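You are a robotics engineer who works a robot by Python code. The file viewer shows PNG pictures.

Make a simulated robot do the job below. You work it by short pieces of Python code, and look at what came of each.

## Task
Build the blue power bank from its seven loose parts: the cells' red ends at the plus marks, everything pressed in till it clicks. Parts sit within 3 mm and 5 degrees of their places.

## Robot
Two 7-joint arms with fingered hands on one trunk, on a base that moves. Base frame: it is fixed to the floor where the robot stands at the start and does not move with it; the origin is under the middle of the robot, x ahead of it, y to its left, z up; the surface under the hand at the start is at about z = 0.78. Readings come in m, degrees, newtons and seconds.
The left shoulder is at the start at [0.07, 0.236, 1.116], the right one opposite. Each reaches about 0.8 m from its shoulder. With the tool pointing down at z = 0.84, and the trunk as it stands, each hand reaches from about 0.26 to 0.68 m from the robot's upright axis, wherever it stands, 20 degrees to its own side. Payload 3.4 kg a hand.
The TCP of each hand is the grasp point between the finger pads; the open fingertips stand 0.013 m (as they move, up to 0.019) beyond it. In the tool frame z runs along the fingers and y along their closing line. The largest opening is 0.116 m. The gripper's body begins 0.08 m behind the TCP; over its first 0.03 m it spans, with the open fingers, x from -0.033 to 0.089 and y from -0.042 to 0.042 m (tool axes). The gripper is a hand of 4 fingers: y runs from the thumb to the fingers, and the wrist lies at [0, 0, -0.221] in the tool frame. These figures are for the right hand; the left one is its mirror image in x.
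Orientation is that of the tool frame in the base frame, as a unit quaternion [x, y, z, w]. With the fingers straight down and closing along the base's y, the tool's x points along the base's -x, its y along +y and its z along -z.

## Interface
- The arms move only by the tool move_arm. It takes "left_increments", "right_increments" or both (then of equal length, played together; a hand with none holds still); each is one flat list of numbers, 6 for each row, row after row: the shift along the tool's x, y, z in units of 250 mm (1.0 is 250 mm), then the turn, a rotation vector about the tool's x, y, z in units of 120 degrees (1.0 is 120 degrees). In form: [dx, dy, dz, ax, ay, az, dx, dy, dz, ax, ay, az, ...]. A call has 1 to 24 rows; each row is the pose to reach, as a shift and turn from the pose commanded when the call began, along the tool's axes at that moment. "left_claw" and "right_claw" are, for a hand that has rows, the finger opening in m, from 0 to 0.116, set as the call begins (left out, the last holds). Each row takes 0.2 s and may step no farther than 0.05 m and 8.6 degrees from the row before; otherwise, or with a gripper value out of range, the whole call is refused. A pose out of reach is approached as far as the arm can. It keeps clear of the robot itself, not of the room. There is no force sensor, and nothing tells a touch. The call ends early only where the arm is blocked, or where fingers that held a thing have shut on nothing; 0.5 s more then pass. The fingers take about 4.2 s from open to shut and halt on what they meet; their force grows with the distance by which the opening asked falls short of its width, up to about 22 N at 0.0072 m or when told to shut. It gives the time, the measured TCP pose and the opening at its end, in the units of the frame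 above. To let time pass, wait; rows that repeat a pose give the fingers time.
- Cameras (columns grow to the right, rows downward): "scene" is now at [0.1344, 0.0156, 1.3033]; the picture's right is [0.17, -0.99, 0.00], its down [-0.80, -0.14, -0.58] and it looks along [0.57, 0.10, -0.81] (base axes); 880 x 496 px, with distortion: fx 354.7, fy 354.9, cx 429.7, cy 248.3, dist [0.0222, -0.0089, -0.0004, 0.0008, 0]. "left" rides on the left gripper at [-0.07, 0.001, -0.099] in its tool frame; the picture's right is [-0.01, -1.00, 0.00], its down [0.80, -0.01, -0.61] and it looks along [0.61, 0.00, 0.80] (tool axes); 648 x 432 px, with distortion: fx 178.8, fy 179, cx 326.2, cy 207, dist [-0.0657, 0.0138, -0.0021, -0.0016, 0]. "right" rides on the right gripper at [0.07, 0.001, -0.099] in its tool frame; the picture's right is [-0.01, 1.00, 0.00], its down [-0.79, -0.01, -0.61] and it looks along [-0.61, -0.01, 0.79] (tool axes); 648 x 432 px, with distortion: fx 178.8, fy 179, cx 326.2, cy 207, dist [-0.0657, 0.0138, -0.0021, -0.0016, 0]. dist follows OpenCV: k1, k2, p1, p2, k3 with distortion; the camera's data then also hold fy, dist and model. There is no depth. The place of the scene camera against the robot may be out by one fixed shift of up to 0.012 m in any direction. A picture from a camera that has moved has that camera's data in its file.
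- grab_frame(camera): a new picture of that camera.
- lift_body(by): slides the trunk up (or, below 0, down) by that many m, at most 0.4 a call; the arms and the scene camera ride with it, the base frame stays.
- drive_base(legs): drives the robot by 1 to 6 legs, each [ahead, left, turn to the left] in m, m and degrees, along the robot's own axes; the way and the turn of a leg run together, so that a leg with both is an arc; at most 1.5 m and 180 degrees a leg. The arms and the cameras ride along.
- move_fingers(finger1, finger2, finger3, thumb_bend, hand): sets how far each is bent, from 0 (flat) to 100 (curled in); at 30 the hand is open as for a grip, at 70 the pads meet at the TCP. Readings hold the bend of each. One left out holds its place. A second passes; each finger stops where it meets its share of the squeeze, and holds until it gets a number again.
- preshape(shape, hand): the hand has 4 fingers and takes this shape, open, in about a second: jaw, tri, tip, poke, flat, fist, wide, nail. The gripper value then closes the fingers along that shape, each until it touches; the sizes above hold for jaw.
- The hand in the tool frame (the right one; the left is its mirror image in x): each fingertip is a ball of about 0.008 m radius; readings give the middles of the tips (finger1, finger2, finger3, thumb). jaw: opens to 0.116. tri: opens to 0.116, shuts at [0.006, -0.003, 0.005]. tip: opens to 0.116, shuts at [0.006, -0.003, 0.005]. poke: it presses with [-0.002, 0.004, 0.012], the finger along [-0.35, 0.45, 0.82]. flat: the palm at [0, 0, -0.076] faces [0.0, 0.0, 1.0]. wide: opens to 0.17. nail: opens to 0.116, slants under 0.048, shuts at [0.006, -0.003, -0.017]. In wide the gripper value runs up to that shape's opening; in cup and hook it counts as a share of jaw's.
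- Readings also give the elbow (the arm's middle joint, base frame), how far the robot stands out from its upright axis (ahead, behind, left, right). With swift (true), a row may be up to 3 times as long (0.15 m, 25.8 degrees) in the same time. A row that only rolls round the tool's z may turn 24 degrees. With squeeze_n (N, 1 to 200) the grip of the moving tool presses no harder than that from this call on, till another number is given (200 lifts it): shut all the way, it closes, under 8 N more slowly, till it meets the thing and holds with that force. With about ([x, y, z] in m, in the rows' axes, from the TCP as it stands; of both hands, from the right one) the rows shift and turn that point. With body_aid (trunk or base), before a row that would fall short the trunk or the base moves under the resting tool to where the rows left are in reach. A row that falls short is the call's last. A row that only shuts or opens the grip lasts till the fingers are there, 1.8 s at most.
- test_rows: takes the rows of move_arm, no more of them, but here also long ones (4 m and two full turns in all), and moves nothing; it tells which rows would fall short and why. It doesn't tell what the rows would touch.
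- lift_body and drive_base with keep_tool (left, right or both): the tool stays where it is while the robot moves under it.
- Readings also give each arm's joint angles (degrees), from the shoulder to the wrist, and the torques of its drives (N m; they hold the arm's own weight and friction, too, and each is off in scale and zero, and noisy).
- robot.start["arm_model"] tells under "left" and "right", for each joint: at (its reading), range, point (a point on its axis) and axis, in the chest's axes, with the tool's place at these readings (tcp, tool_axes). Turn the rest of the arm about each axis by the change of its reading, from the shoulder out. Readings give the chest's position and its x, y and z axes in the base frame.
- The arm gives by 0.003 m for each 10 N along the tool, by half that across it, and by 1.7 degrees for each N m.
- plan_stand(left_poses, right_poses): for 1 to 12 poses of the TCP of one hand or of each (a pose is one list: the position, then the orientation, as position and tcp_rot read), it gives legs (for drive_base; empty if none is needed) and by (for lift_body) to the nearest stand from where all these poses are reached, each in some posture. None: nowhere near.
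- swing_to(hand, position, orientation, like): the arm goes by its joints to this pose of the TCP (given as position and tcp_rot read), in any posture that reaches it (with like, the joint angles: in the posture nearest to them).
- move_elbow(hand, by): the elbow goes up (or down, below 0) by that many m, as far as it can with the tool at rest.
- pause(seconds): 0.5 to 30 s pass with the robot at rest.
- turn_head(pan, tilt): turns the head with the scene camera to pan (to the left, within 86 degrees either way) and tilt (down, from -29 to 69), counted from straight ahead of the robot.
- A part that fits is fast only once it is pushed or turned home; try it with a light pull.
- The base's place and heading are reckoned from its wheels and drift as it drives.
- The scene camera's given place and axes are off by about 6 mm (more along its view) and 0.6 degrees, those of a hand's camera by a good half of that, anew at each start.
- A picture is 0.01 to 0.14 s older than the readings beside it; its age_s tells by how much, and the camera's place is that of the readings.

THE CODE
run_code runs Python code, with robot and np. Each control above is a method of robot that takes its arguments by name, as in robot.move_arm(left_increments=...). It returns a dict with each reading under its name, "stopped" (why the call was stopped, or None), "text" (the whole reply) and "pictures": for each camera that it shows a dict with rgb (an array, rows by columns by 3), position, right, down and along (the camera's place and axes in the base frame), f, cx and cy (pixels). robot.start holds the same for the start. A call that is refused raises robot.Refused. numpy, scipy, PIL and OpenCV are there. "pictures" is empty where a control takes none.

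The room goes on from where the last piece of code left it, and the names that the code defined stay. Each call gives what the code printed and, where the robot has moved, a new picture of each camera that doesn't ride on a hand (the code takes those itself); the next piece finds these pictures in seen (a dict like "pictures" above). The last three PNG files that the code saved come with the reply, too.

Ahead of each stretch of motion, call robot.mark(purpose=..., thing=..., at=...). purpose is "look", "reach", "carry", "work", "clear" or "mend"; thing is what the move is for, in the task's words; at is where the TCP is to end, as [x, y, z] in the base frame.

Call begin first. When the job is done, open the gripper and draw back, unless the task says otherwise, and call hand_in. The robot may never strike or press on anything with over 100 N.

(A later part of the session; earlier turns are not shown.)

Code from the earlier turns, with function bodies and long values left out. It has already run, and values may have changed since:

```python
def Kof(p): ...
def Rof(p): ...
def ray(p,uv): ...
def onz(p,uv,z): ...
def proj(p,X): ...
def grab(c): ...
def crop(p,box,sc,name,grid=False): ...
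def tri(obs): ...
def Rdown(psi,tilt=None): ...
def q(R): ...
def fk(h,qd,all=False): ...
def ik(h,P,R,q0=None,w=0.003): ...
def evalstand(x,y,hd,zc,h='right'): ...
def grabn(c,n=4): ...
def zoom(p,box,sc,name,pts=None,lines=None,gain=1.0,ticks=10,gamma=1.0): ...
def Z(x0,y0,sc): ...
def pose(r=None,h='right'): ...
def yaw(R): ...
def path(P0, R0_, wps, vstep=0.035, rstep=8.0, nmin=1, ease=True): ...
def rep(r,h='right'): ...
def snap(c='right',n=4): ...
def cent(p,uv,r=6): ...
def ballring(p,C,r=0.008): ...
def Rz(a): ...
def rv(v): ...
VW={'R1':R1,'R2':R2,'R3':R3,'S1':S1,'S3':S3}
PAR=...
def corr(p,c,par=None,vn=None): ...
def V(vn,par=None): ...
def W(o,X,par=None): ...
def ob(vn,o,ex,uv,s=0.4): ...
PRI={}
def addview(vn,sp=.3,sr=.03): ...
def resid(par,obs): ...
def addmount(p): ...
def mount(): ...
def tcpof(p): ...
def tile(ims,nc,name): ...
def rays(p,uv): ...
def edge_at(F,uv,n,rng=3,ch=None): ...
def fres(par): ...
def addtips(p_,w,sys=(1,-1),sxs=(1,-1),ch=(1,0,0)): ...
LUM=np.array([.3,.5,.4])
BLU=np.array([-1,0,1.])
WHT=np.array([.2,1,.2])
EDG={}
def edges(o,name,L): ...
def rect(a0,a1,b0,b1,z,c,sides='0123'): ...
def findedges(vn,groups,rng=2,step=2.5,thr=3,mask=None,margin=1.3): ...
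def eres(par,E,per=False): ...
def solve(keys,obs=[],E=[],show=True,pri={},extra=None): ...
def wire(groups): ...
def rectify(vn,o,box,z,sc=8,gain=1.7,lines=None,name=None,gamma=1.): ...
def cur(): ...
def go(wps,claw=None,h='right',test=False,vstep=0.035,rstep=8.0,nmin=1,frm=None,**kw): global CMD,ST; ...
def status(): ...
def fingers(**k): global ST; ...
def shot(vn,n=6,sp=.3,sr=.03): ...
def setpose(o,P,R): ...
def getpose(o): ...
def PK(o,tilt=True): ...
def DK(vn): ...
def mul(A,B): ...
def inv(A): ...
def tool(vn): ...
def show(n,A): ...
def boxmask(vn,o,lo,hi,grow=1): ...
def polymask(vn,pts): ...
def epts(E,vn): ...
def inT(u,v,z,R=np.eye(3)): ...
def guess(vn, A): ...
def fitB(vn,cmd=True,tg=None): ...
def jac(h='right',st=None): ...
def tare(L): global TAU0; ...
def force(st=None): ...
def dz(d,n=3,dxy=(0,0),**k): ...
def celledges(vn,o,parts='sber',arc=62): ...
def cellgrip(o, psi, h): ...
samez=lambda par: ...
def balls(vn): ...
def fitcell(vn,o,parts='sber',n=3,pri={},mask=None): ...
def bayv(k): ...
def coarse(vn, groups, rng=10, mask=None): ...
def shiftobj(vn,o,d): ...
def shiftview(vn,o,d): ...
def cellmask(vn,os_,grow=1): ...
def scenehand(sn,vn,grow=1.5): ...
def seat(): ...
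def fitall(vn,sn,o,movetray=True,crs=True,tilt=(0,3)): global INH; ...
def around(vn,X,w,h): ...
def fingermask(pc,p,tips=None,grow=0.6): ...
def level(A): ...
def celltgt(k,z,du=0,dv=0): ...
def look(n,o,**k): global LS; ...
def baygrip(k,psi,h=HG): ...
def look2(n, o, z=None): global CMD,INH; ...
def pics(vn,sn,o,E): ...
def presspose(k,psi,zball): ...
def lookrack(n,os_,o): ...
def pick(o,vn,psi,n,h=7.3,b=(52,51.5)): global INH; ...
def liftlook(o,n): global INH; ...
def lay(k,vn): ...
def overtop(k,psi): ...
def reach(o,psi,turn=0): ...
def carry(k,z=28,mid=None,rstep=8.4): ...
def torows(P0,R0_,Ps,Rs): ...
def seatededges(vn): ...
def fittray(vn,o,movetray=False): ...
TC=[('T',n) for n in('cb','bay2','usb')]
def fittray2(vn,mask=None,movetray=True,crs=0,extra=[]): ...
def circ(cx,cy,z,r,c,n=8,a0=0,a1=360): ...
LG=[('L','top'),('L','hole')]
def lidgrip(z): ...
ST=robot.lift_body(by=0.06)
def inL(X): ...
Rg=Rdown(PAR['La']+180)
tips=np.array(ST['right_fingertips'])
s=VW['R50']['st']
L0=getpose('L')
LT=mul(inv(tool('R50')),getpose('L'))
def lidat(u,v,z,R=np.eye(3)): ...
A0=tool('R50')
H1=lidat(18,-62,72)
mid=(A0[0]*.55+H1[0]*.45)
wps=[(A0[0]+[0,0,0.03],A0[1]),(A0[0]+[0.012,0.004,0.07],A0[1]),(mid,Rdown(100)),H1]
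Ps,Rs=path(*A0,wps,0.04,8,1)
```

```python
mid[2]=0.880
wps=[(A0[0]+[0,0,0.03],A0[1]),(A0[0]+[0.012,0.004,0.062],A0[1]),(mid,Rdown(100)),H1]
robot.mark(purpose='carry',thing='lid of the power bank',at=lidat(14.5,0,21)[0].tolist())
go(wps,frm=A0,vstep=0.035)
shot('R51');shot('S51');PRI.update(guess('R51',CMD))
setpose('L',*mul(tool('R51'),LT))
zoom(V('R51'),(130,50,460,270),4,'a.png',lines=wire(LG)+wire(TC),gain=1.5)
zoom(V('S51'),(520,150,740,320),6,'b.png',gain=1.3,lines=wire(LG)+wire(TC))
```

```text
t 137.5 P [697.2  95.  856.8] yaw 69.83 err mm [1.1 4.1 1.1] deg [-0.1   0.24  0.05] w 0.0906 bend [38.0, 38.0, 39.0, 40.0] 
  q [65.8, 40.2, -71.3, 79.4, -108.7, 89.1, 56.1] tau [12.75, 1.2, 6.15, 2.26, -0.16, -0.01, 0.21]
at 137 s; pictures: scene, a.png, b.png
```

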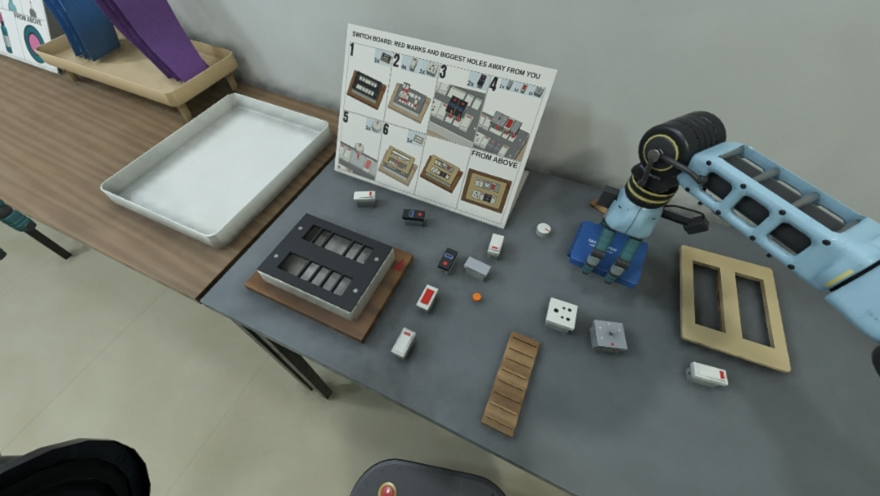

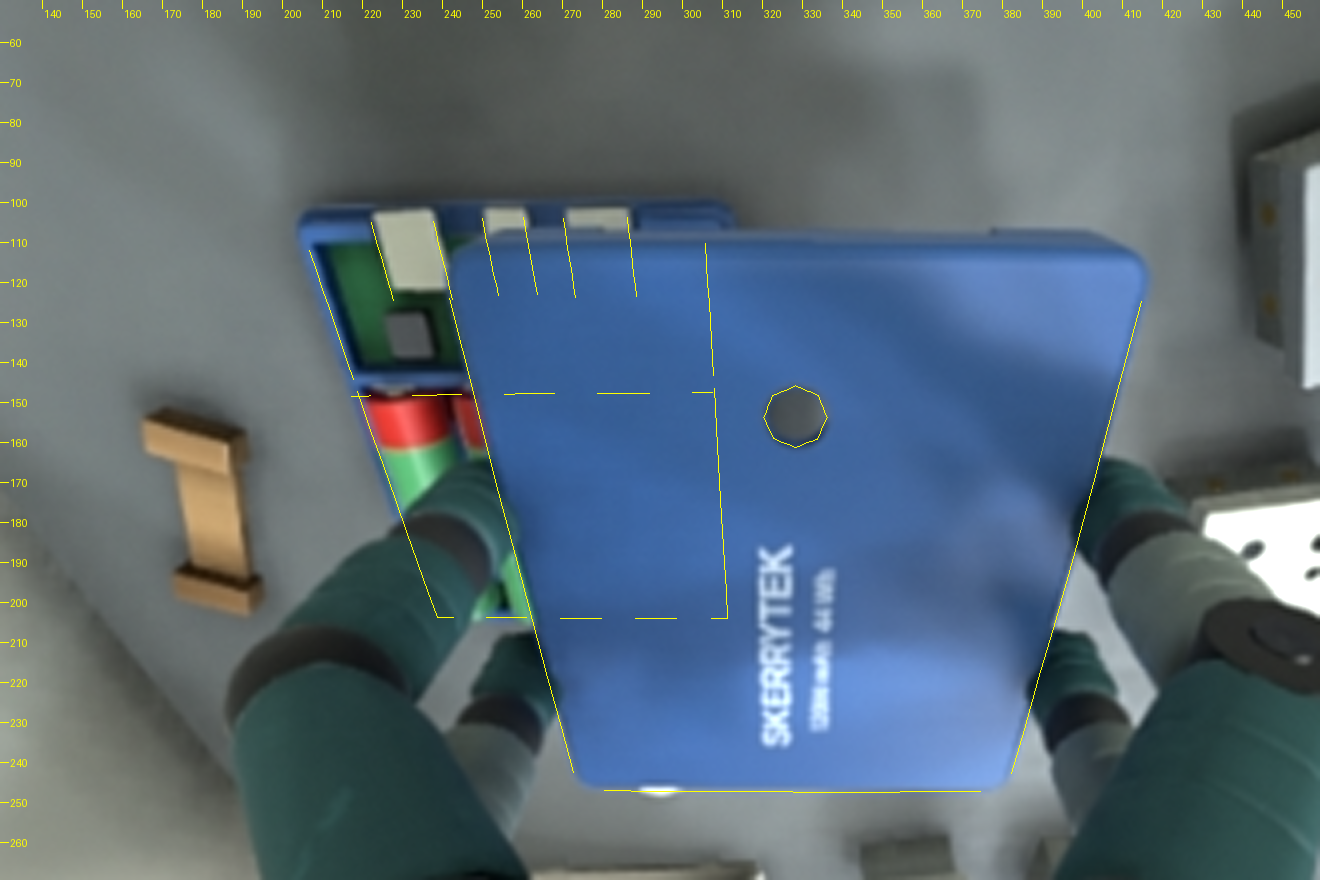

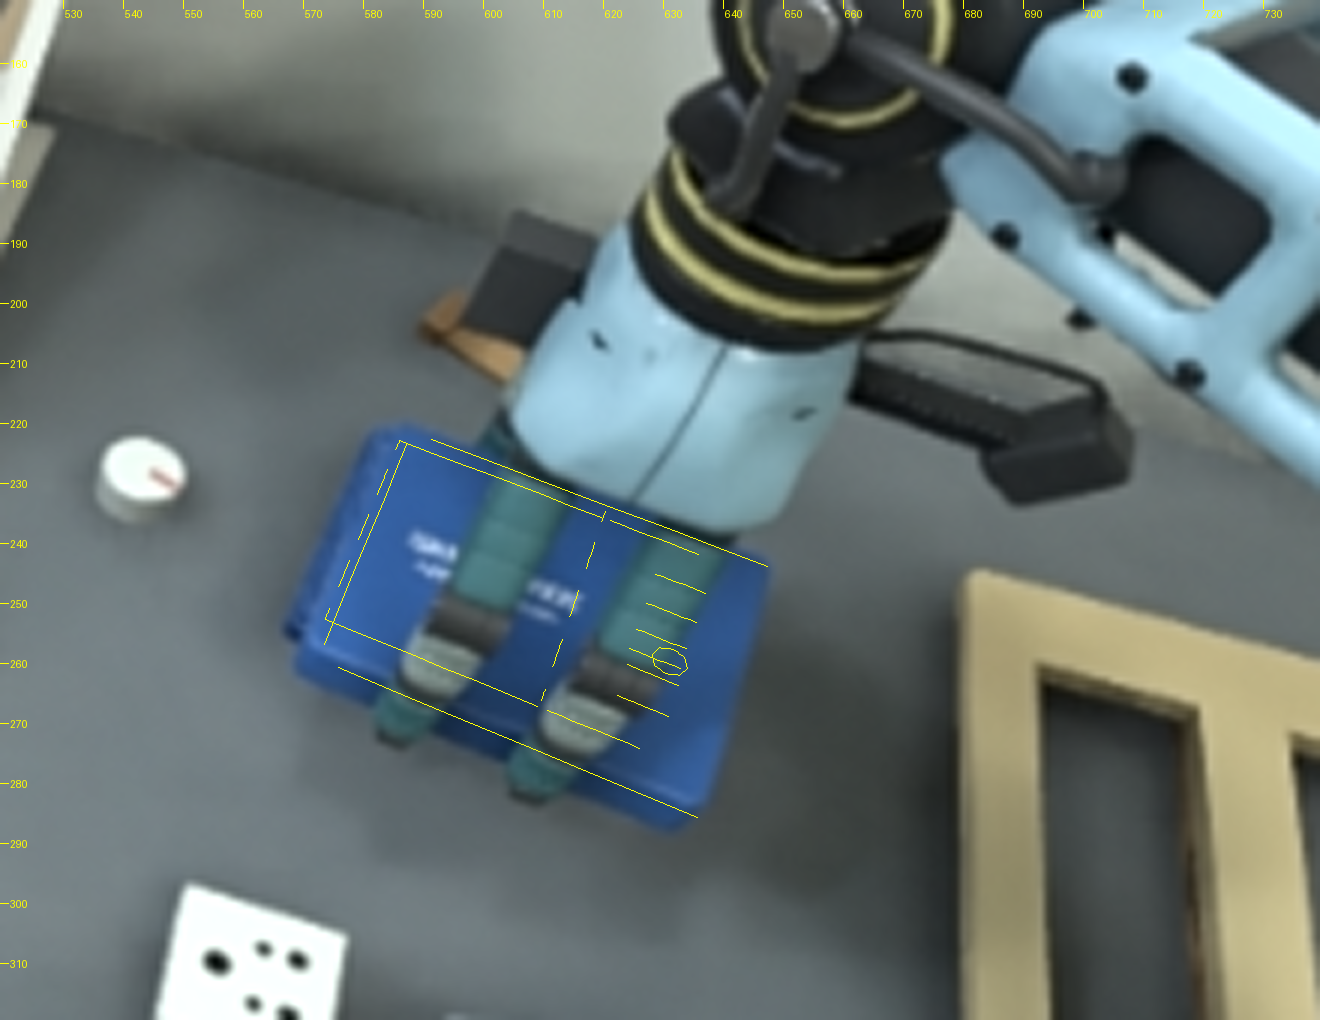

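```python
for g in TC+[('T','sc')]: print(g,[e[4] for e in EDG[g]])
print({k:round(v,2) for k,v in PAR.items() if not any(c.isdigit() for c in k[1:3]) or len(k)<4})
for it in range(3):
    E=findedges('R51',LG,2);solve(PK('L'),[],E,show=it==2)
LT=mul(inv(tool('R51')),getpose('L'));show('lid in tool',LT)
```

```text
('T', 'cb') ['(u0,-Wi,H)', '(u0,Wi,H)', '(u0,-Wi,H)', '(u1,-Wi,Hd)', '(u0,-1.5*pitch+Cw,H)', '(u1,-1.5*pitch+Cw,Hd)', '(u0,-.5*pitch+Cw,H)', '(u1,-.5*pitch+Cw,Hd)', '(u0,.5*pitch+Cw,H)', '(u1,.5*pitch+Cw,Hd)', '(u0,1.5*pitch+Cw,H)', '(u1,1.5*pitch+Cw,Hd)']
('T', 'bay2') ['(u2,-Wi,H)', '(u2,Wi,H)']
('T', 'usb') ['(50.2+Ar,Ab-Aw,4.3+Ah)', '(50.2+Ar,Ab+Aw,4.3+Ah)', '(50.2+Ar,-Ab-Aw,4.3+Ah)', '(50.2+Ar,-Ab+Aw,4.3+Ah)', '(50.2+Ar,-Cc,4.3+Ch)', '(50.2+Ar,Cc,4.3+Ch)']
('T', 'sc') ['(u0,-Wi,H)', '(u0,Wi,H)', '(u0,-Wi,H)', '(u0,-1.5*pitch+Cw,H)', '(u0,-.5*pitch+Cw,H)', '(u0,.5*pitch+Cw,H)', '(u0,1.5*pitch+Cw,H)', '(u2,-Wi,Hd)', '(um-Sq,-1.5*pitch,0)', '(um+Sq,-1.5*pitch,0)', '(um-Sq,-1.5*pitch+Sv,0)', '(um-Sq,-0.5*pitch,0)', '(um+Sq,-0.5*pitch,0)', '(um-Sq,-0.5*pitch+Sv,0)', '(um-Sq,0.5*pitch,0)', '(um+Sq,0.5*pitch,0)', '(um-Sq,0.5*pitch+Sv,0)', '(um-Sq,1.5*pitch,0)', '(um+Sq,1.5*pitch,0)', '(um-Sq,1.5*pitch+Sv,0)', '(-Rl,-1*pitch-Rw,Rh)', '(-Rl,0*pitch-Rw,Rh)', '(-Rl,1*pitch-Rw,Rh)']
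{'Tx': 758, 'Ty': 82, 'Tz': 784.4, 'Ta': 249.43, 'pitch': 22.23, 'um': 21.17, 'Wi': 43.2, 'u0': -34.5, 'u1': 33.05, 'u2': 36.14, 'u3': 64.29, 'H': 9.58, 'Hd': 12.7, 'Nw': 29.01, 'Nh': 4.34, 'Hc': 12.27, 'Cw': 5.08, 'Ct': 0.06, 'Rl': 23.85, 'Rh': 8.91, 'Bx': np.float64(736.15), 'By': np.float64(33.69), 'Bz': np.float64(787.63), 'Ba': np.float64(-111.12), 'Bl': 42.65, 'Bw': 13.65, 'Ab': 20.6, 'Aw': 6.74, 'Af': 19.12, 'Ar': 3.58, 'Ah': 5.97, 'Cc': 4.43, 'Ch': 3.01, 'Pa': -4.8, 'Pw': 3.84, 'Ph': 9.87, 'Ih': 4.58, 'Ia': -6.74, 'Ib': 26.74, 'Iw': 4.63, 'Re0': 1.51, 'Re1': 0.17, 'Re2': -9.35, 'Re3': 0.04, 'Re4': 0.05, 'Re5': -0.01, 'Se0': 4.83, 'Se1': -2.27, 'Se2': -2.52, 'Se3': -0.22, 'Se4': -0.06, 'Se5': 0.32, 'Fr': 7.62, 'Sq': 9.06, 'Sv': 8.3, 'Ml': 6.55, 'Mw': 1.5, 'Rw': 1.38, 'Wo': 46.2, 'uo0': -37.5, 'uo3': 67.3, 'Br0': np.float64(0.06), 'Br1': np.float64(1.55), 'Bt': 6.68, 'Cl': 31.96, 'Cr': 9.07, 'Cq': 9.09, 'Cb': 20.36, 'K1x': np.float64(789.61), 'K1y': np.float64(71.31), 'K1z': np.float64(793.55), 'K1a': np.float64(-110.57), 'K2x': np.float64(747.98), 'K2y': np.float64(86.94), 'K2z': np.float64(793.55), 'K2a': np.float64(-110.57), 'K3x': np.float64(768.79), 'K3y': np.float64(79.12), 'K3z': np.float64(793.55), 'K3a': np.float64(-110.57), 'K4x': np.float64(727.17), 'K4y': np.float64(94.75), 'K4z': np.float64(793.55), 'K4a': np.float64(-110.57), 'Wb': 48.7, 'Zt': -3.0, 'Ll': 55, 'Lw': 48.6, 'Lh': 17, 'Lu': 31.54, 'Lr': 4.46, 'Lx': np.float64(693.63), 'Ly': np.float64(86.93), 'Lz': np.float64(856.4), 'La': np.float64(-110.57), 'Lr0': np.float64(-0.0), 'Lr1': np.float64(-0.0)}
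rms 1.1 Lx=693.70(0.08), Ly=87.10(0.11), Lz=856.18(0.11), La=-110.54(0.09), Lr0=-0.75(0.19), Lr1=-0.56(0.11)
lid in tool [ 4.37  0.91 -0.49] [  0.42   0.48 178.96]
at 137 s; pictures: none, as the robot has not moved
```

```python
tile([zoom(V('R51'),(195,90,325,165),10,None,gain=1.8),zoom(V('R51'),(300,90,430,165),10,None,gain=1.8)],1,'a.png')
tile([zoom(V('R50'),(230,90,430,130),7,None,gain=2.2),zoom(V('R43'),(230,30,430,130),7,None,gain=2.0)],1,'b.png')
```

```text
at 137 s; pictures: a.png, b.png
```

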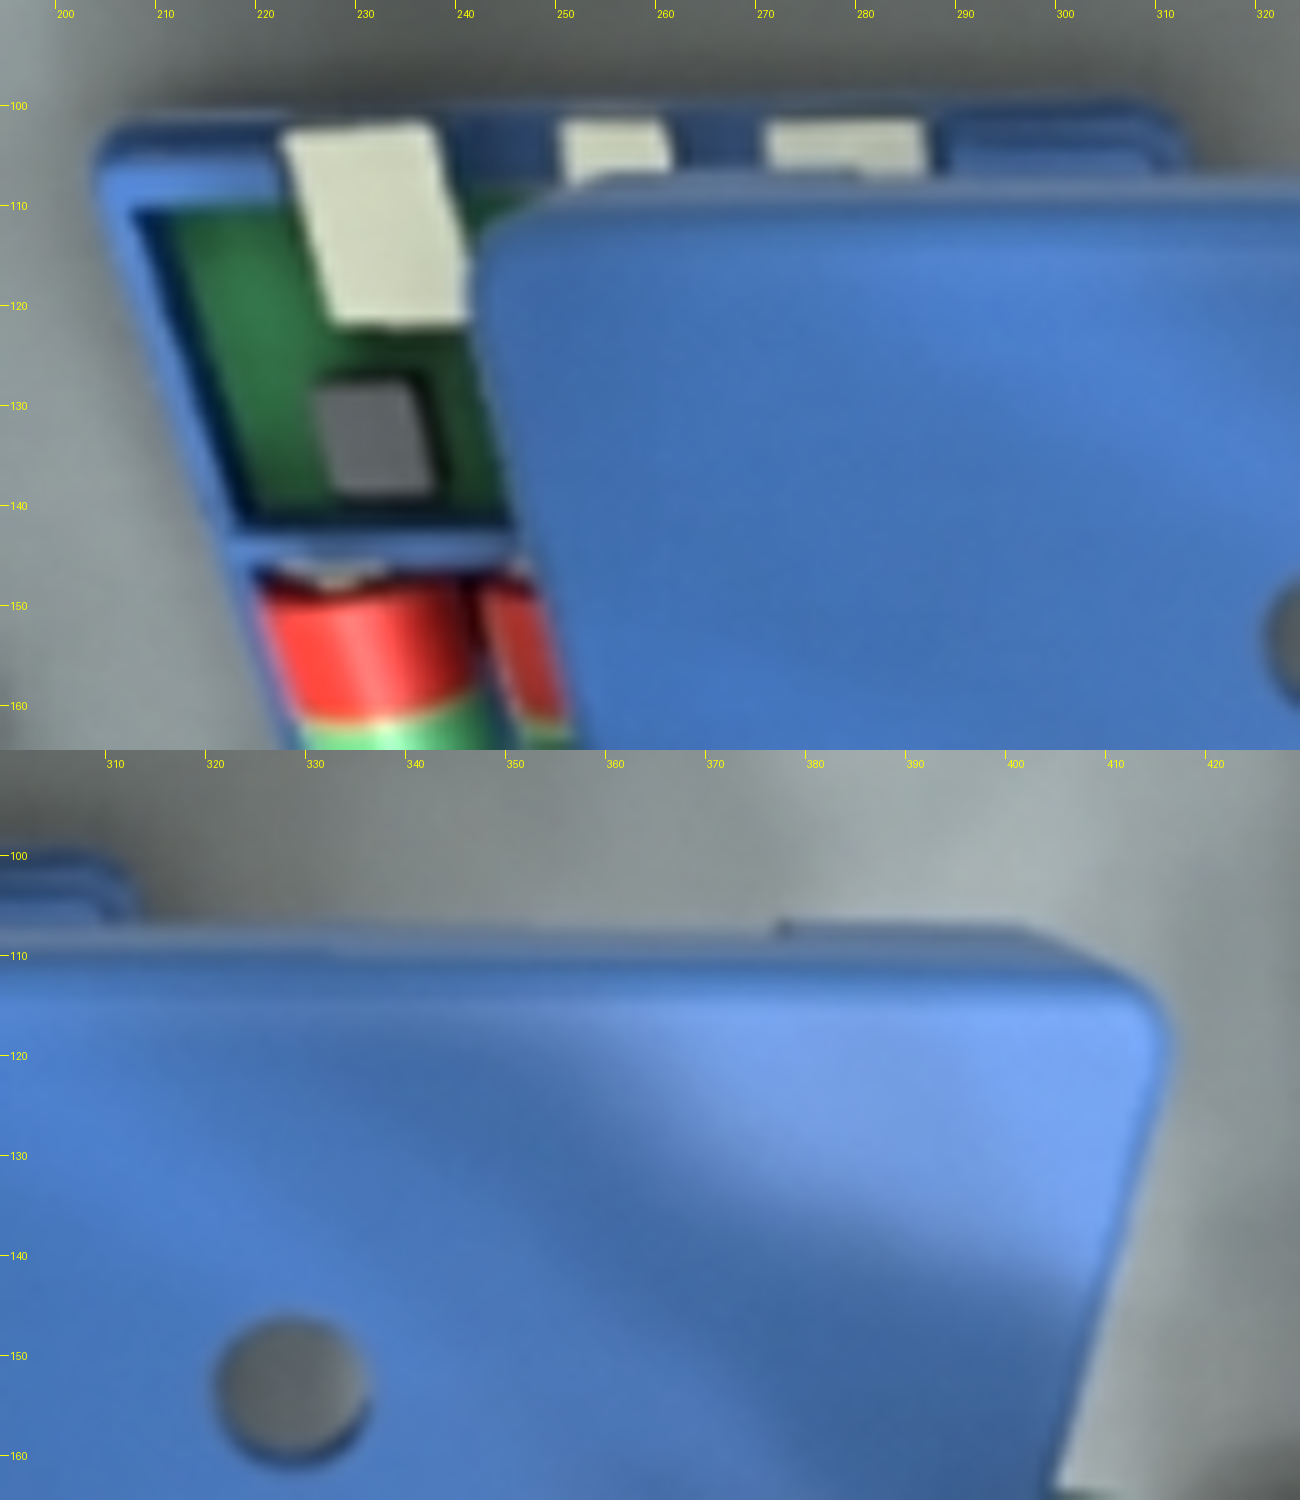

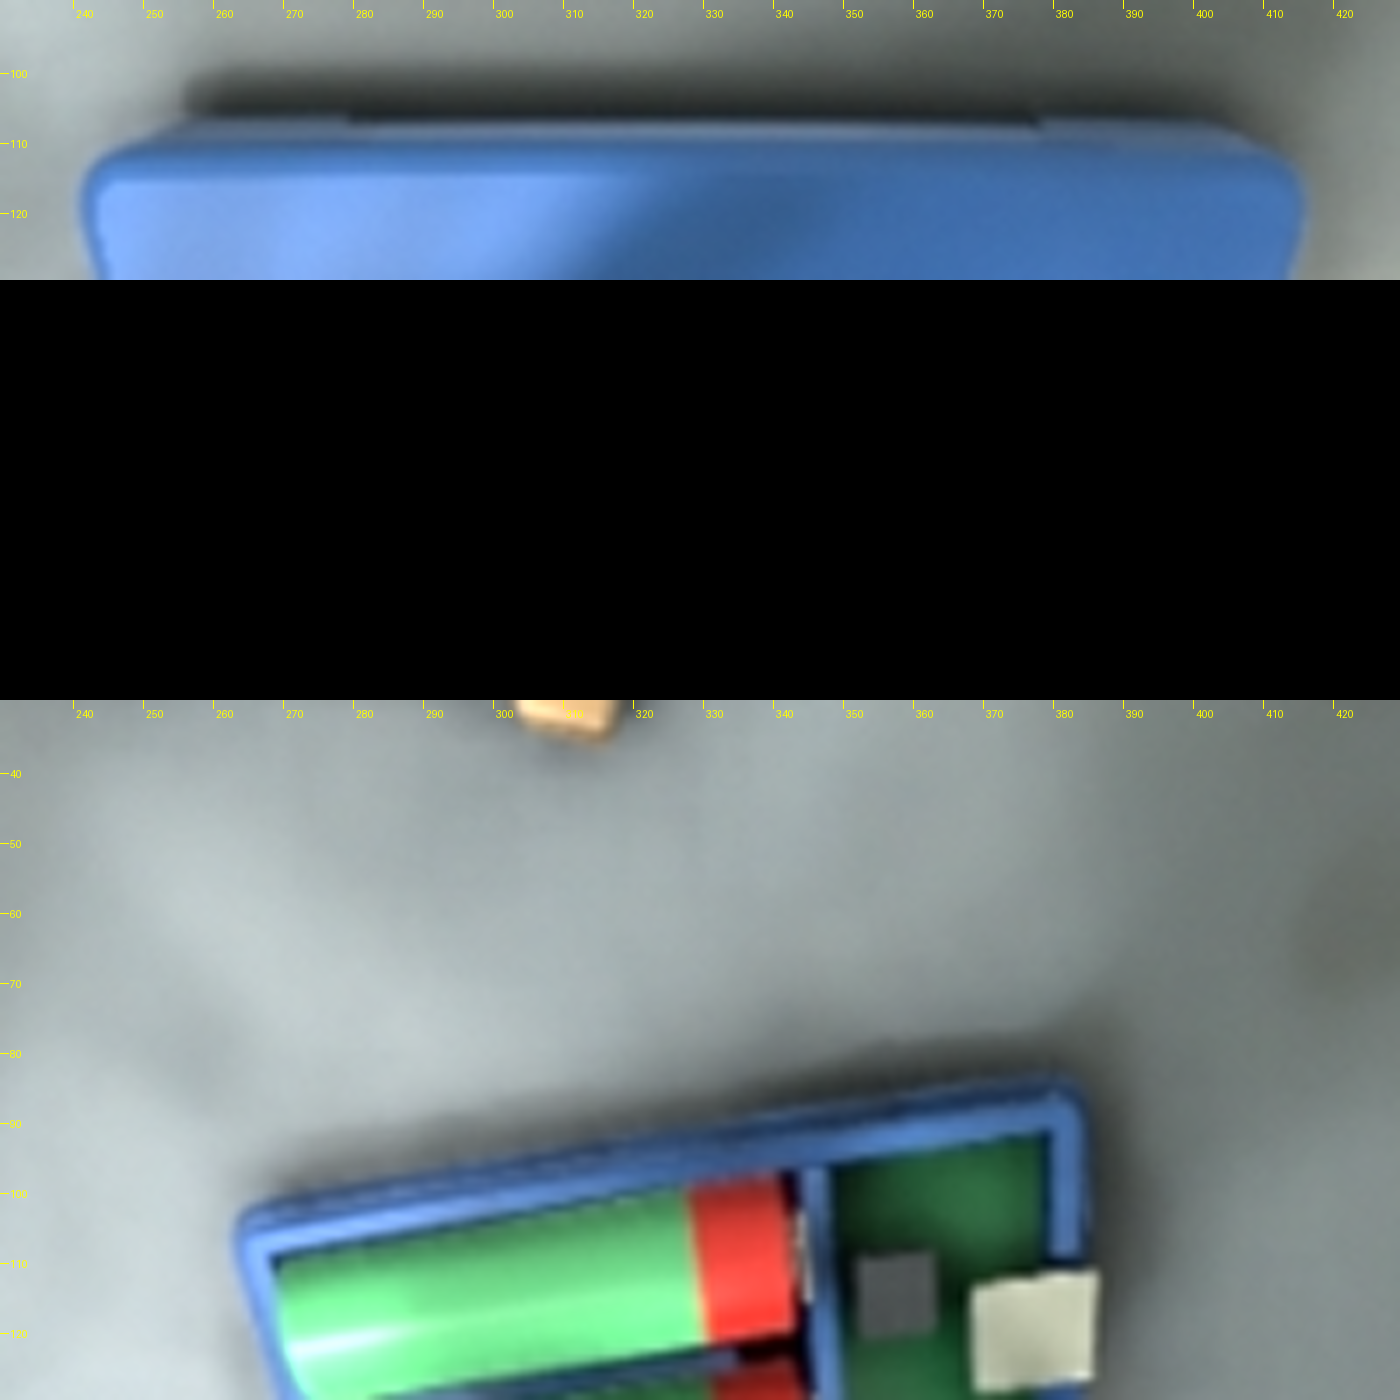

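```python
print(LUM,BLU,WHT,[ (e[2],e[3]) for e in EDG[('T','usb')]][:2],[(e[2],e[3]) for e in EDG[('L','hole')]][:1],[(e[2],e[3]) for e in EDG[('T','bay2')]])
B_=np.array(BLU,float)
edges('L','sil',[('(-Ll+7,Lw-.2,-1.2)','(Ll-7,Lw-.2,-1.2)',(0,1,0),B_),('(-Ll+7,-Lw+.2,-1.2)','(Ll-7,-Lw+.2,-1.2)',(0,-1,0),B_),('(-Ll+.8,-Lw+7,-.5)','(-Ll+.8,Lw-7,-.5)',(-1,0,0),B_),('(Ll,-Lw+8,-2.2)','(Ll,Lw-8,-2.2)',(1,0,0),B_)])
edges('L','hole2',circ('Lu','0','0','Lr',-B_))
LG2=[('L','sil'),('L','hole2')]
cu=EDG[('T','usb')][0][3]
edges('T','usb2',rect('50.2+Ar','50.2+Af','Ab-Aw','Ab+Aw','4.3+Ah',cu)+rect('50.2+Ar','50.2+Af','-Ab-Aw','-Ab+Aw','4.3+Ah',cu)+rect('50.2+Ar','50.2+Af','-Cc','Cc','4.3+Ch',cu))
edges('T','end',[('(u3,31,H)','(u3,Wi,H)',(-1,0,0),B_),('(u3,-31,H)','(u3,-Wi,H)',(-1,0,0),B_),('(u2,-Wi,Hd)','(u2,Wi,Hd)',(1,0,0),B_)])
# lid shape from the views in which it lay flat on the table
Lnow=getpose('L');setpose('L',*L0)
for it in range(3):
    E=sum([findedges(v,LG2,2) for v in ['R46','R47','R49']],[])
    solve(['Lx','Ly','Lz','La','Ll','Lu','Lr']+DK('R46')+DK('R47')+DK('R49'),[],E,show=it==2)
setpose('L',*Lnow)
for it in range(3):
    EL=findedges('R51',LG2,2);solve(PK('L'),[],EL,show=it==2)
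LT=mul(inv(tool('R51')),getpose('L'));show('lid in tool',LT)
def lidmask(vn,g=1): return boxmask(vn,'L',(-PAR['Ll'],-PAR['Lw'],-PAR['Lh']),(PAR['Ll'],PAR['Lw'],0),g)
TG=[('T','bay2'),('T','usb2'),('T','end')]
for it in range(5):
    seat();m=lidmask('R51')
    E51=findedges('R51',TG+seatededges('R51'),3 if it<2 else 2,mask=m,thr=2,step=1.5)
    solve(['Tx','Ty','Tz','Ta'],[],E51,show=it==4)
seat()
zoom(V('R51'),(190,85,330,215),9,'a.png',lines=wire(LG2)+wire(TG),pts=epts(E51,'R51'),gain=1.6)
zoom(V('R51'),(230,90,430,260),6,'b.png',lines=wire(LG2),pts=epts(EL,'R51'),gain=1.6)
show('lid in tray',mul(inv(getpose('T')),getpose('L')))
```

```text
[0.3 0.5 0.4] [-1.  0.  1.] [0.2 1.  0.2] [(array([ 0., -1.,  0.]), array([0.3, 0.5, 0.4])), (array([0., 1., 0.]), array([0.3, 0.5, 0.4]))] [(array([0.9239, 0.3827, 0.    ]), array([-0.3, -0.5, -0.4]))] [(array([ 0., -1.,  0.]), array([ 1., -0., -1.])), (array([0., 1., 0.]), array([ 1., -0., -1.]))]
rms 0.47 Lx=431.42(0.64), Ly=-102.66(0.64), Lz=797.03(0.61), La=-54.29(0.08), Ll=55.01(0.07), Lu=31.39(0.08), Lr=4.24(0.03), R46d0=0.43(0.65), R46d1=-1.72(0.66), R46d2=0.64(0.60), R46d3=-0.08(0.09), R46d4=0.12(0.10), R46d5=0.04(0.09), R47d0=1.44(0.65), R47d1=-1.10(0.66), R47d2=-0.40(0.59), R47d3=-0.15(0.09), R47d4=0.14(0.09), R47d5=-0.15(0.09), R49d0=0.64(0.64), R49d1=-0.75(0.66), R49d2=1.36(0.59), R49d3=-0.21(0.09), R49d4=0.02(0.09), R49d5=-0.01(0.11)
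rms 0.71 Lx=693.21(0.07), Ly=86.32(0.06), Lz=857.75(0.10), La=-110.61(0.08), Lr0=-0.28(0.19), Lr1=-0.25(0.11)
lid in tool [ 5.27  1.1  -2.06] [  0.49   0.17 179.42]
rms 0.88 Tx=757.49(0.13), Ty=80.53(0.04), Tz=781.91(0.22), Ta=249.59(0.07)
lid in tray [ 16.99 -62.26  75.84] [-0.2  -0.25 -0.28]
at 137 s; pictures: a.png, b.png
```

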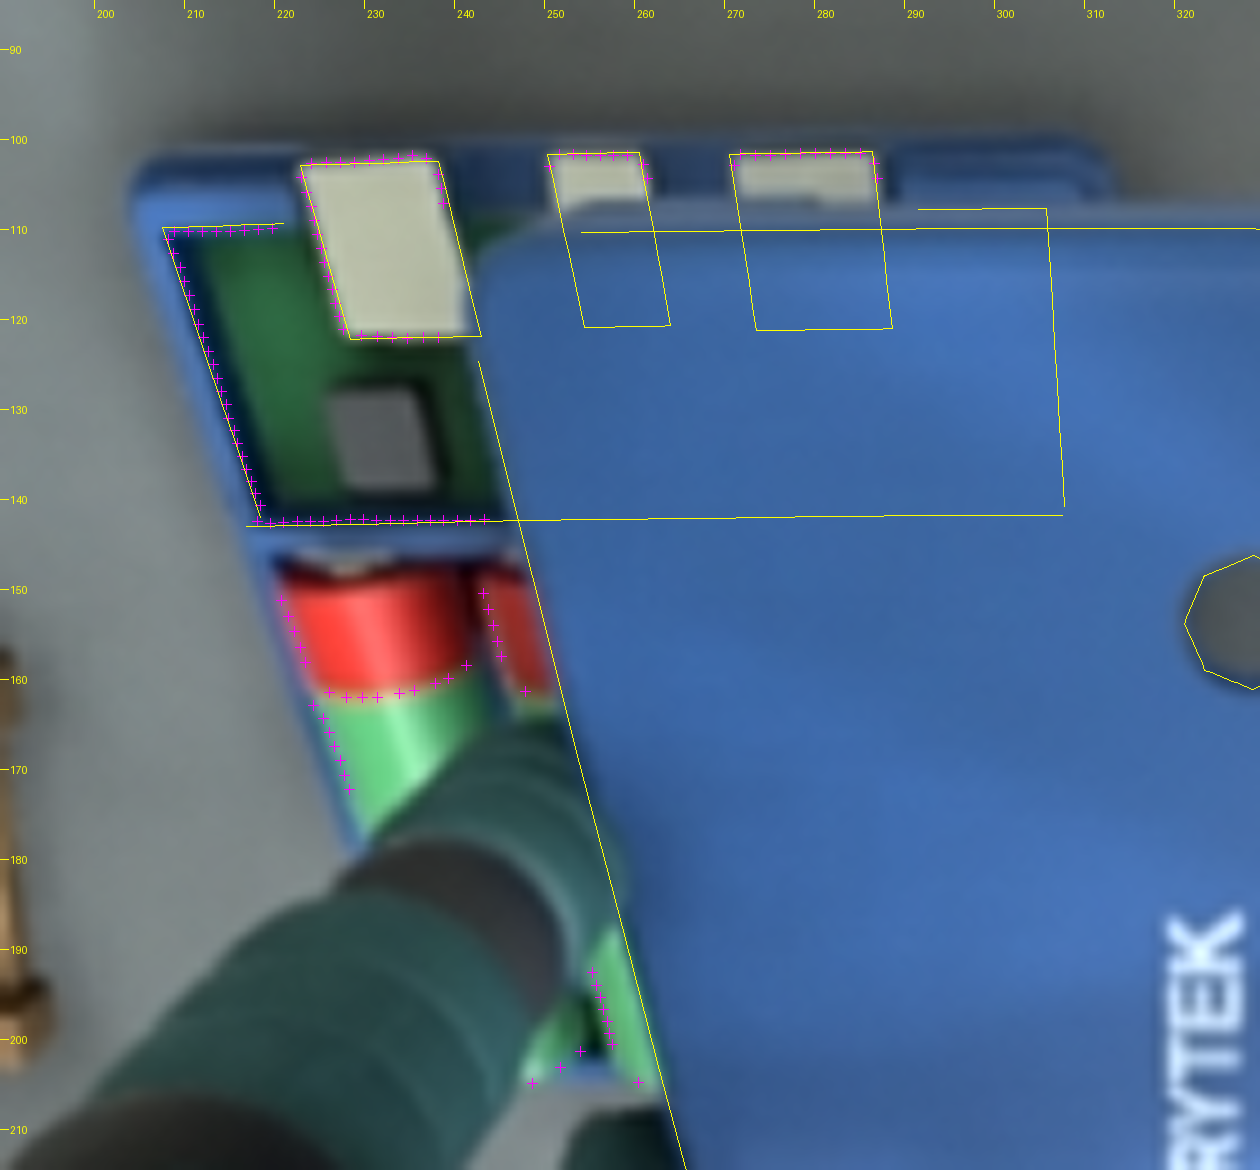

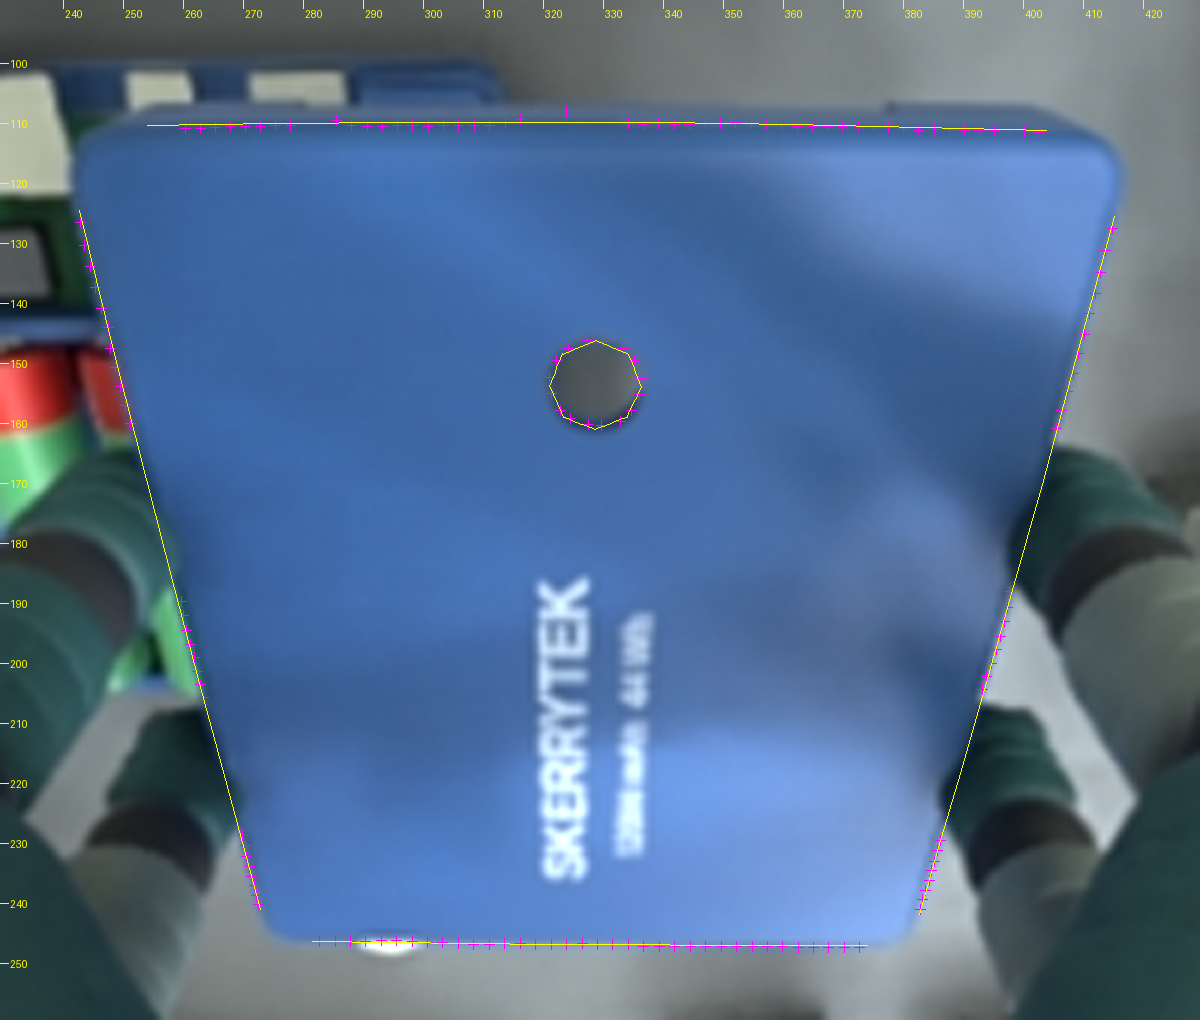

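```python
robot.mark(purpose='carry',thing='lid of the power bank',at=lidat(14.5,0,21)[0].tolist())
go([lidat(15.2,-15,59),lidat(14.5,0,43)],frm=tool('R51'),vstep=0.025,nmin=4)
shot('R52');shot('S52');PRI.update(guess('R52',CMD))
def fitlid(vn):
    global LT,EL
    setpose('L',*mul(tool(vn),LT))
    for it in range(3):
        EL=findedges(vn,[('L','sil')],1.6);solve(PK('L'),[],EL,show=it==2)
    LT=mul(inv(tool(vn)),getpose('L'));show('lid in tool',LT)
fitlid('R52')
zoom(V('R52'),(230,85,430,185),7,'a.png',lines=wire(LG2)+wire(TG),gain=1.8)
zoom(V('S52'),(550,190,670,290),10,'b.png',gain=1.5)
zoom(V('R52'),(130,50,520,270),3,'c.png',gain=1.5)
```

```text
t 139.4 P [756.8  74.9 824. ] yaw 70.00 err mm [1.5 3.4 1.1] deg [0.63 0.21 0.07] w 0.0906 bend [38.0, 38.0, 39.0, 40.0] 
  q [67.9, 28.3, -72.3, 52.3, -110.2, 82.5, 42.0] tau [14.44, 0.94, 5.02, 2.43, -0.08, 0.06, 0.22]
rms 0.32 Lx=752.66(0.12), Ly=66.94(0.07), Lz=825.02(0.10), La=-110.32(0.09), Lr0=-0.47(0.30), Lr1=-0.08(0.12)
lid in tool [ 5.19  0.88 -2.17] [  0.4    0.25 178.95]
at 139 s; pictures: scene, a.png, b.png, c.png
```

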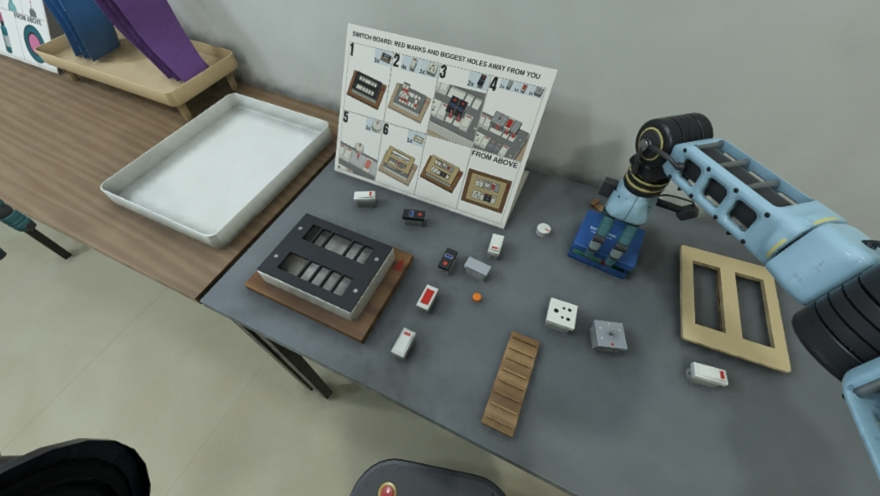

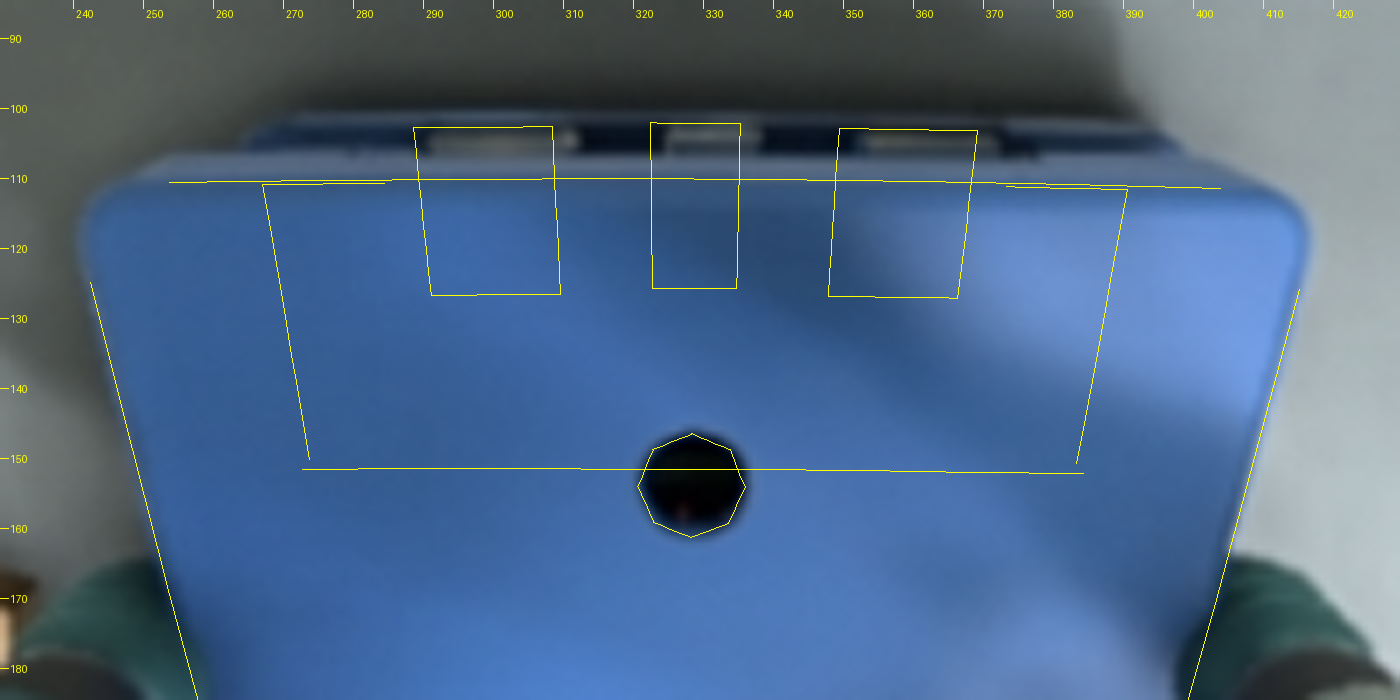

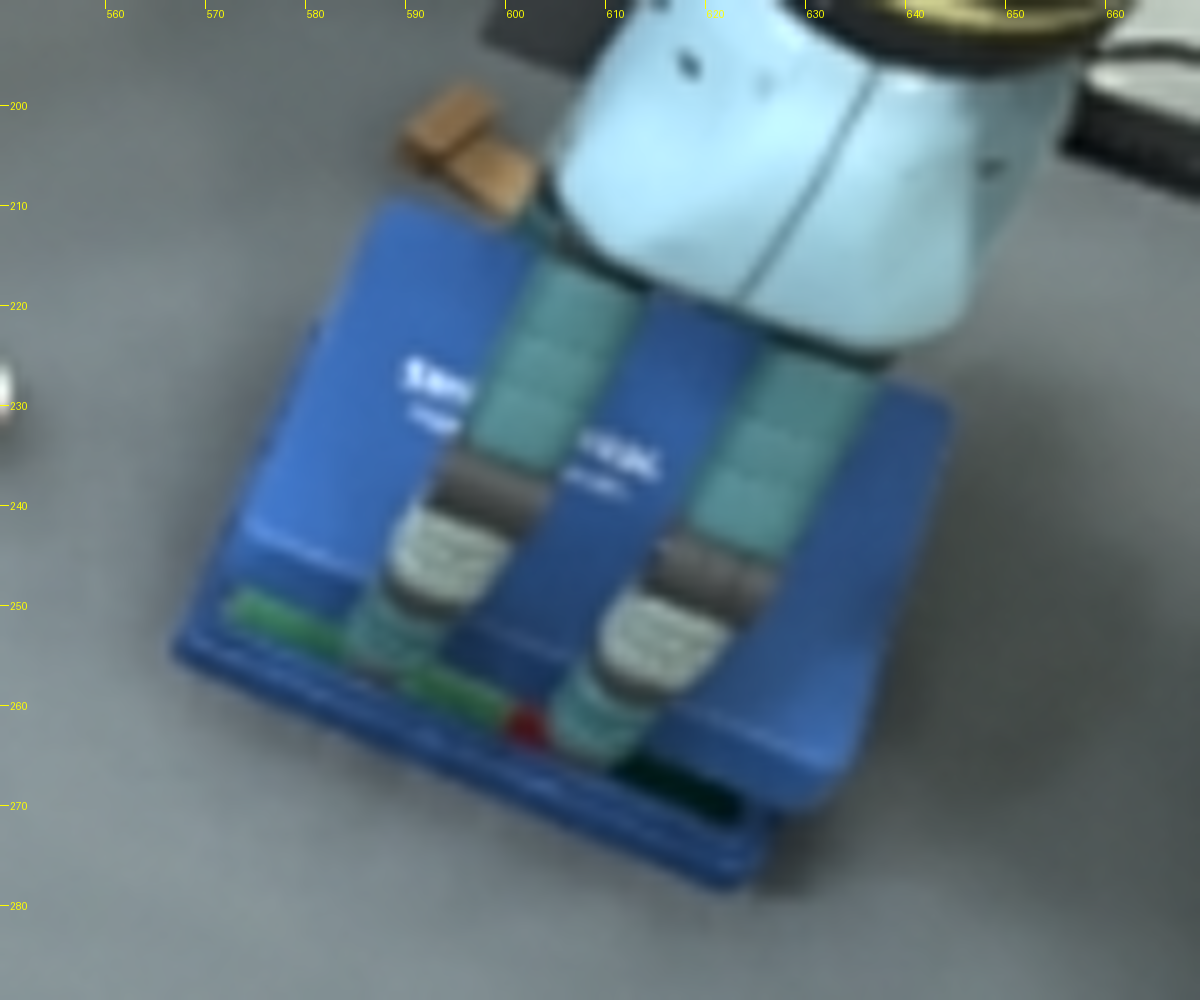

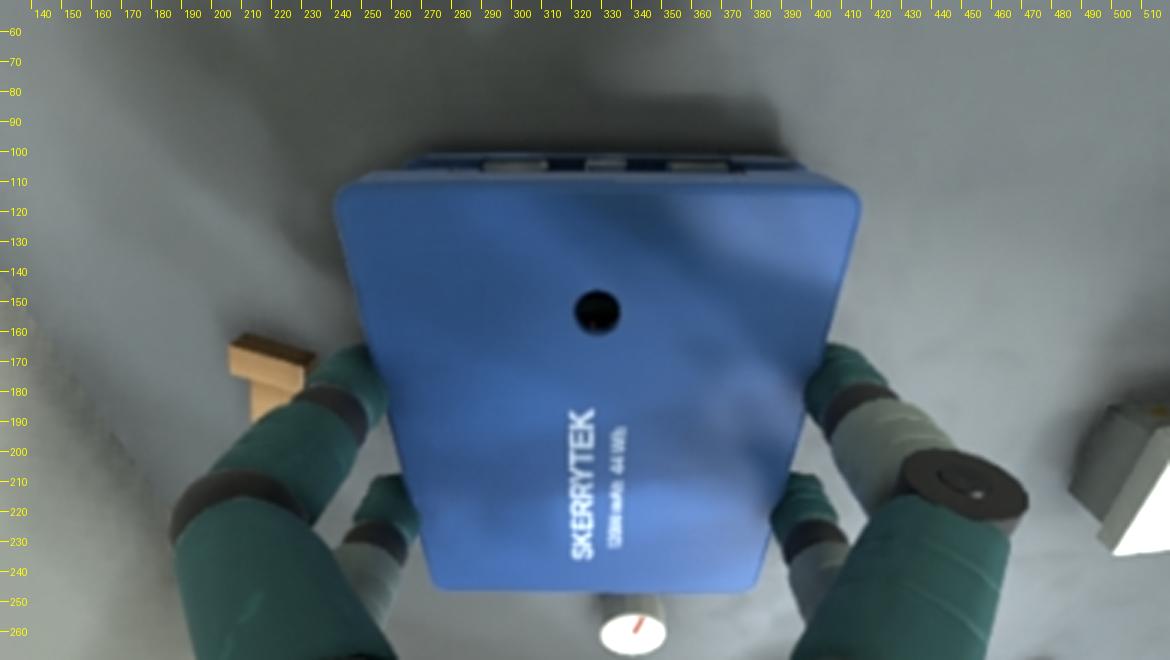

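```python
def fromread(vn,ref,sp=1.5,sr=.12):
    a=tcpof(VW[ref]);b=tcpof(VW[vn]);t=tool(ref)
    A=(t[0]+b[0]-a[0], b[1]@a[1].T@t[1])
    pr=guess(vn,A);PRI.update({k:(v[0],sp if i<3 else sr) for i,(k,v) in enumerate(pr.items())})
fromread('R52','R51');show('tool vs cmd',mul(inv(CMD),tool('R52')))
F=VW['R52']['F'].astype(float)
import matplotlib
```

```text
tool vs cmd [ 0.55 -0.6  -0.04] [ 0.02 -0.02  0.72]
Traceback (most recent call last):
  File "code93", line 7, in <module>
    import matplotlib
ModuleNotFoundError: No module named 'matplotlib'
at 139 s; pictures: none, as the robot has not moved
```

```python
F=VW['R52']['F'].astype(float)
np.set_printoptions(linewidth=250)
for r in (104,105):
    for a,b in((286,297),(308,317),(320,329),(334,343),(348,357),(368,378)): print(r,a,F[r,a:b,0].round().astype(int))
for c in (275,283,296,302,308,318,331,345,357,363,369,380,388): print(c,'R',F[97:112,c,0].round().astype(int),'B-R',(F[97:112,c,2]-F[97:112,c,0]).round().astype(int))
setpose('L',*mul(tool('R52'),LT))
ex=[W('T',[[69.8,-44,z],[69.8,44,z]]) for z in(-1.5,4.3)]+[(W('L',[[55,-44,-17],[55,44,-17]]),'red')]
tile([zoom(V('R52'),(250,92,410,118),9,None,gain=2.6,ticks=0),zoom(V('R52'),(250,92,410,118),9,None,gain=2.6,lines=wire([('T','usb2')])+ex)],1,'a.png')
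```

```text
104 286 [11 10 10 10 10 20 28 29 31 31 31]
104 308 [32 33 41 44 27  8  4  5  5]
104 320 [ 5  5  5  4 11 32 42 43 42]
104 334 [43 42 40 38 28  9  4  6  6]
104 348 [ 5  4  4  5 15 24 31 34 34]
104 368 [26 27 26 23 14  8 13 15 15 16]
105 286 [14 14 13 11 13 28 36 37 38 40 41]
105 308 [39 40 43 46 30  8  3  4  4]
105 320 [ 4  4  4  3 11 30 29 28 28]
105 334 [31 32 31 29 19  5  3  5  5]
105 348 [ 4  4  3  4 16 25 38 43 41]
105 368 [34 35 34 31 22  9  7  7  7  9]
275 R [28 25 22 22 29 28 17 12 17 32 44 47 44 35 30] B-R [ 1  2  3  6 13 17 20 20 20 21 23 24 27 32 38]
283 R [24 21 18 19 30 27 16 13 16 29 40 45 44 35 32] B-R [ 2  1  3  7 13 19 21 21 21 22 23 24 27 32 39]
296 R [23 21 17 20 34 28 22 31 41 41 44 49 46 35 31] B-R [ 1  1  4 10 16 17 10  6  6  9 15 21 27 33 40]
302 R [24 20 16 20 36 28 25 37 46 46 46 50 46 34 31] B-R [ 0  1  4 11 16 16  9  4  3  7 13 20 26 33 40]
308 R [23 20 17 18 30 26 21 32 39 38 42 50 45 35 31] B-R [ 1  2  4  8 13 14  9  6  6  9 14 19 25 32 38]
318 R [21 19 16 17 24 18  7  5  5 12 36 48 44 35 31] B-R [ 2  2  3  6 10 12 13 12 12 14 17 20 25 31 36]
331 R [22 20 18 18 28 29 38 46 31 27 39 47 42 35 30] B-R [ 1  1  3  7 11 11  8  8 10 13 18 22 26 31 35]
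345 R [22 20 18 17 22 20  9  6  5  9 30 48 47 42 33] B-R [ 2  1  3  6 10 12 13 13 13 15 18 21 24 30 35]
357 R [24 20 19 17 23 26 18 33 40 30 34 44 46 42 34] B-R [ 1  1  2  4  7  7  4  2  4 10 17 22 26 32 38]
363 R [23 21 19 17 22 27 16 27 34 28 33 44 48 44 35] B-R [ 1  1  2  4  7  9  7  5  7 11 18 23 26 32 38]
369 R [24 22 18 15 20 25 16 27 35 28 32 43 49 46 35] B-R [ 1  1  2  3  6  8  7  6  7 11 17 22 27 33 40]
380 R [26 23 20 16 24 37 32 19 14 23 45 49 49 46 38] B-R [ 2  1  2  2  5 10 15 18 18 20 22 25 28 33 40]
388 R [35 30 26 22 22 32 37 23 16 24 45 50 50 47 40] B-R [ 2  2  2  3  5  9 14 18 19 21 23 26 28 32 39]
at 139 s; pictures: a.png
```

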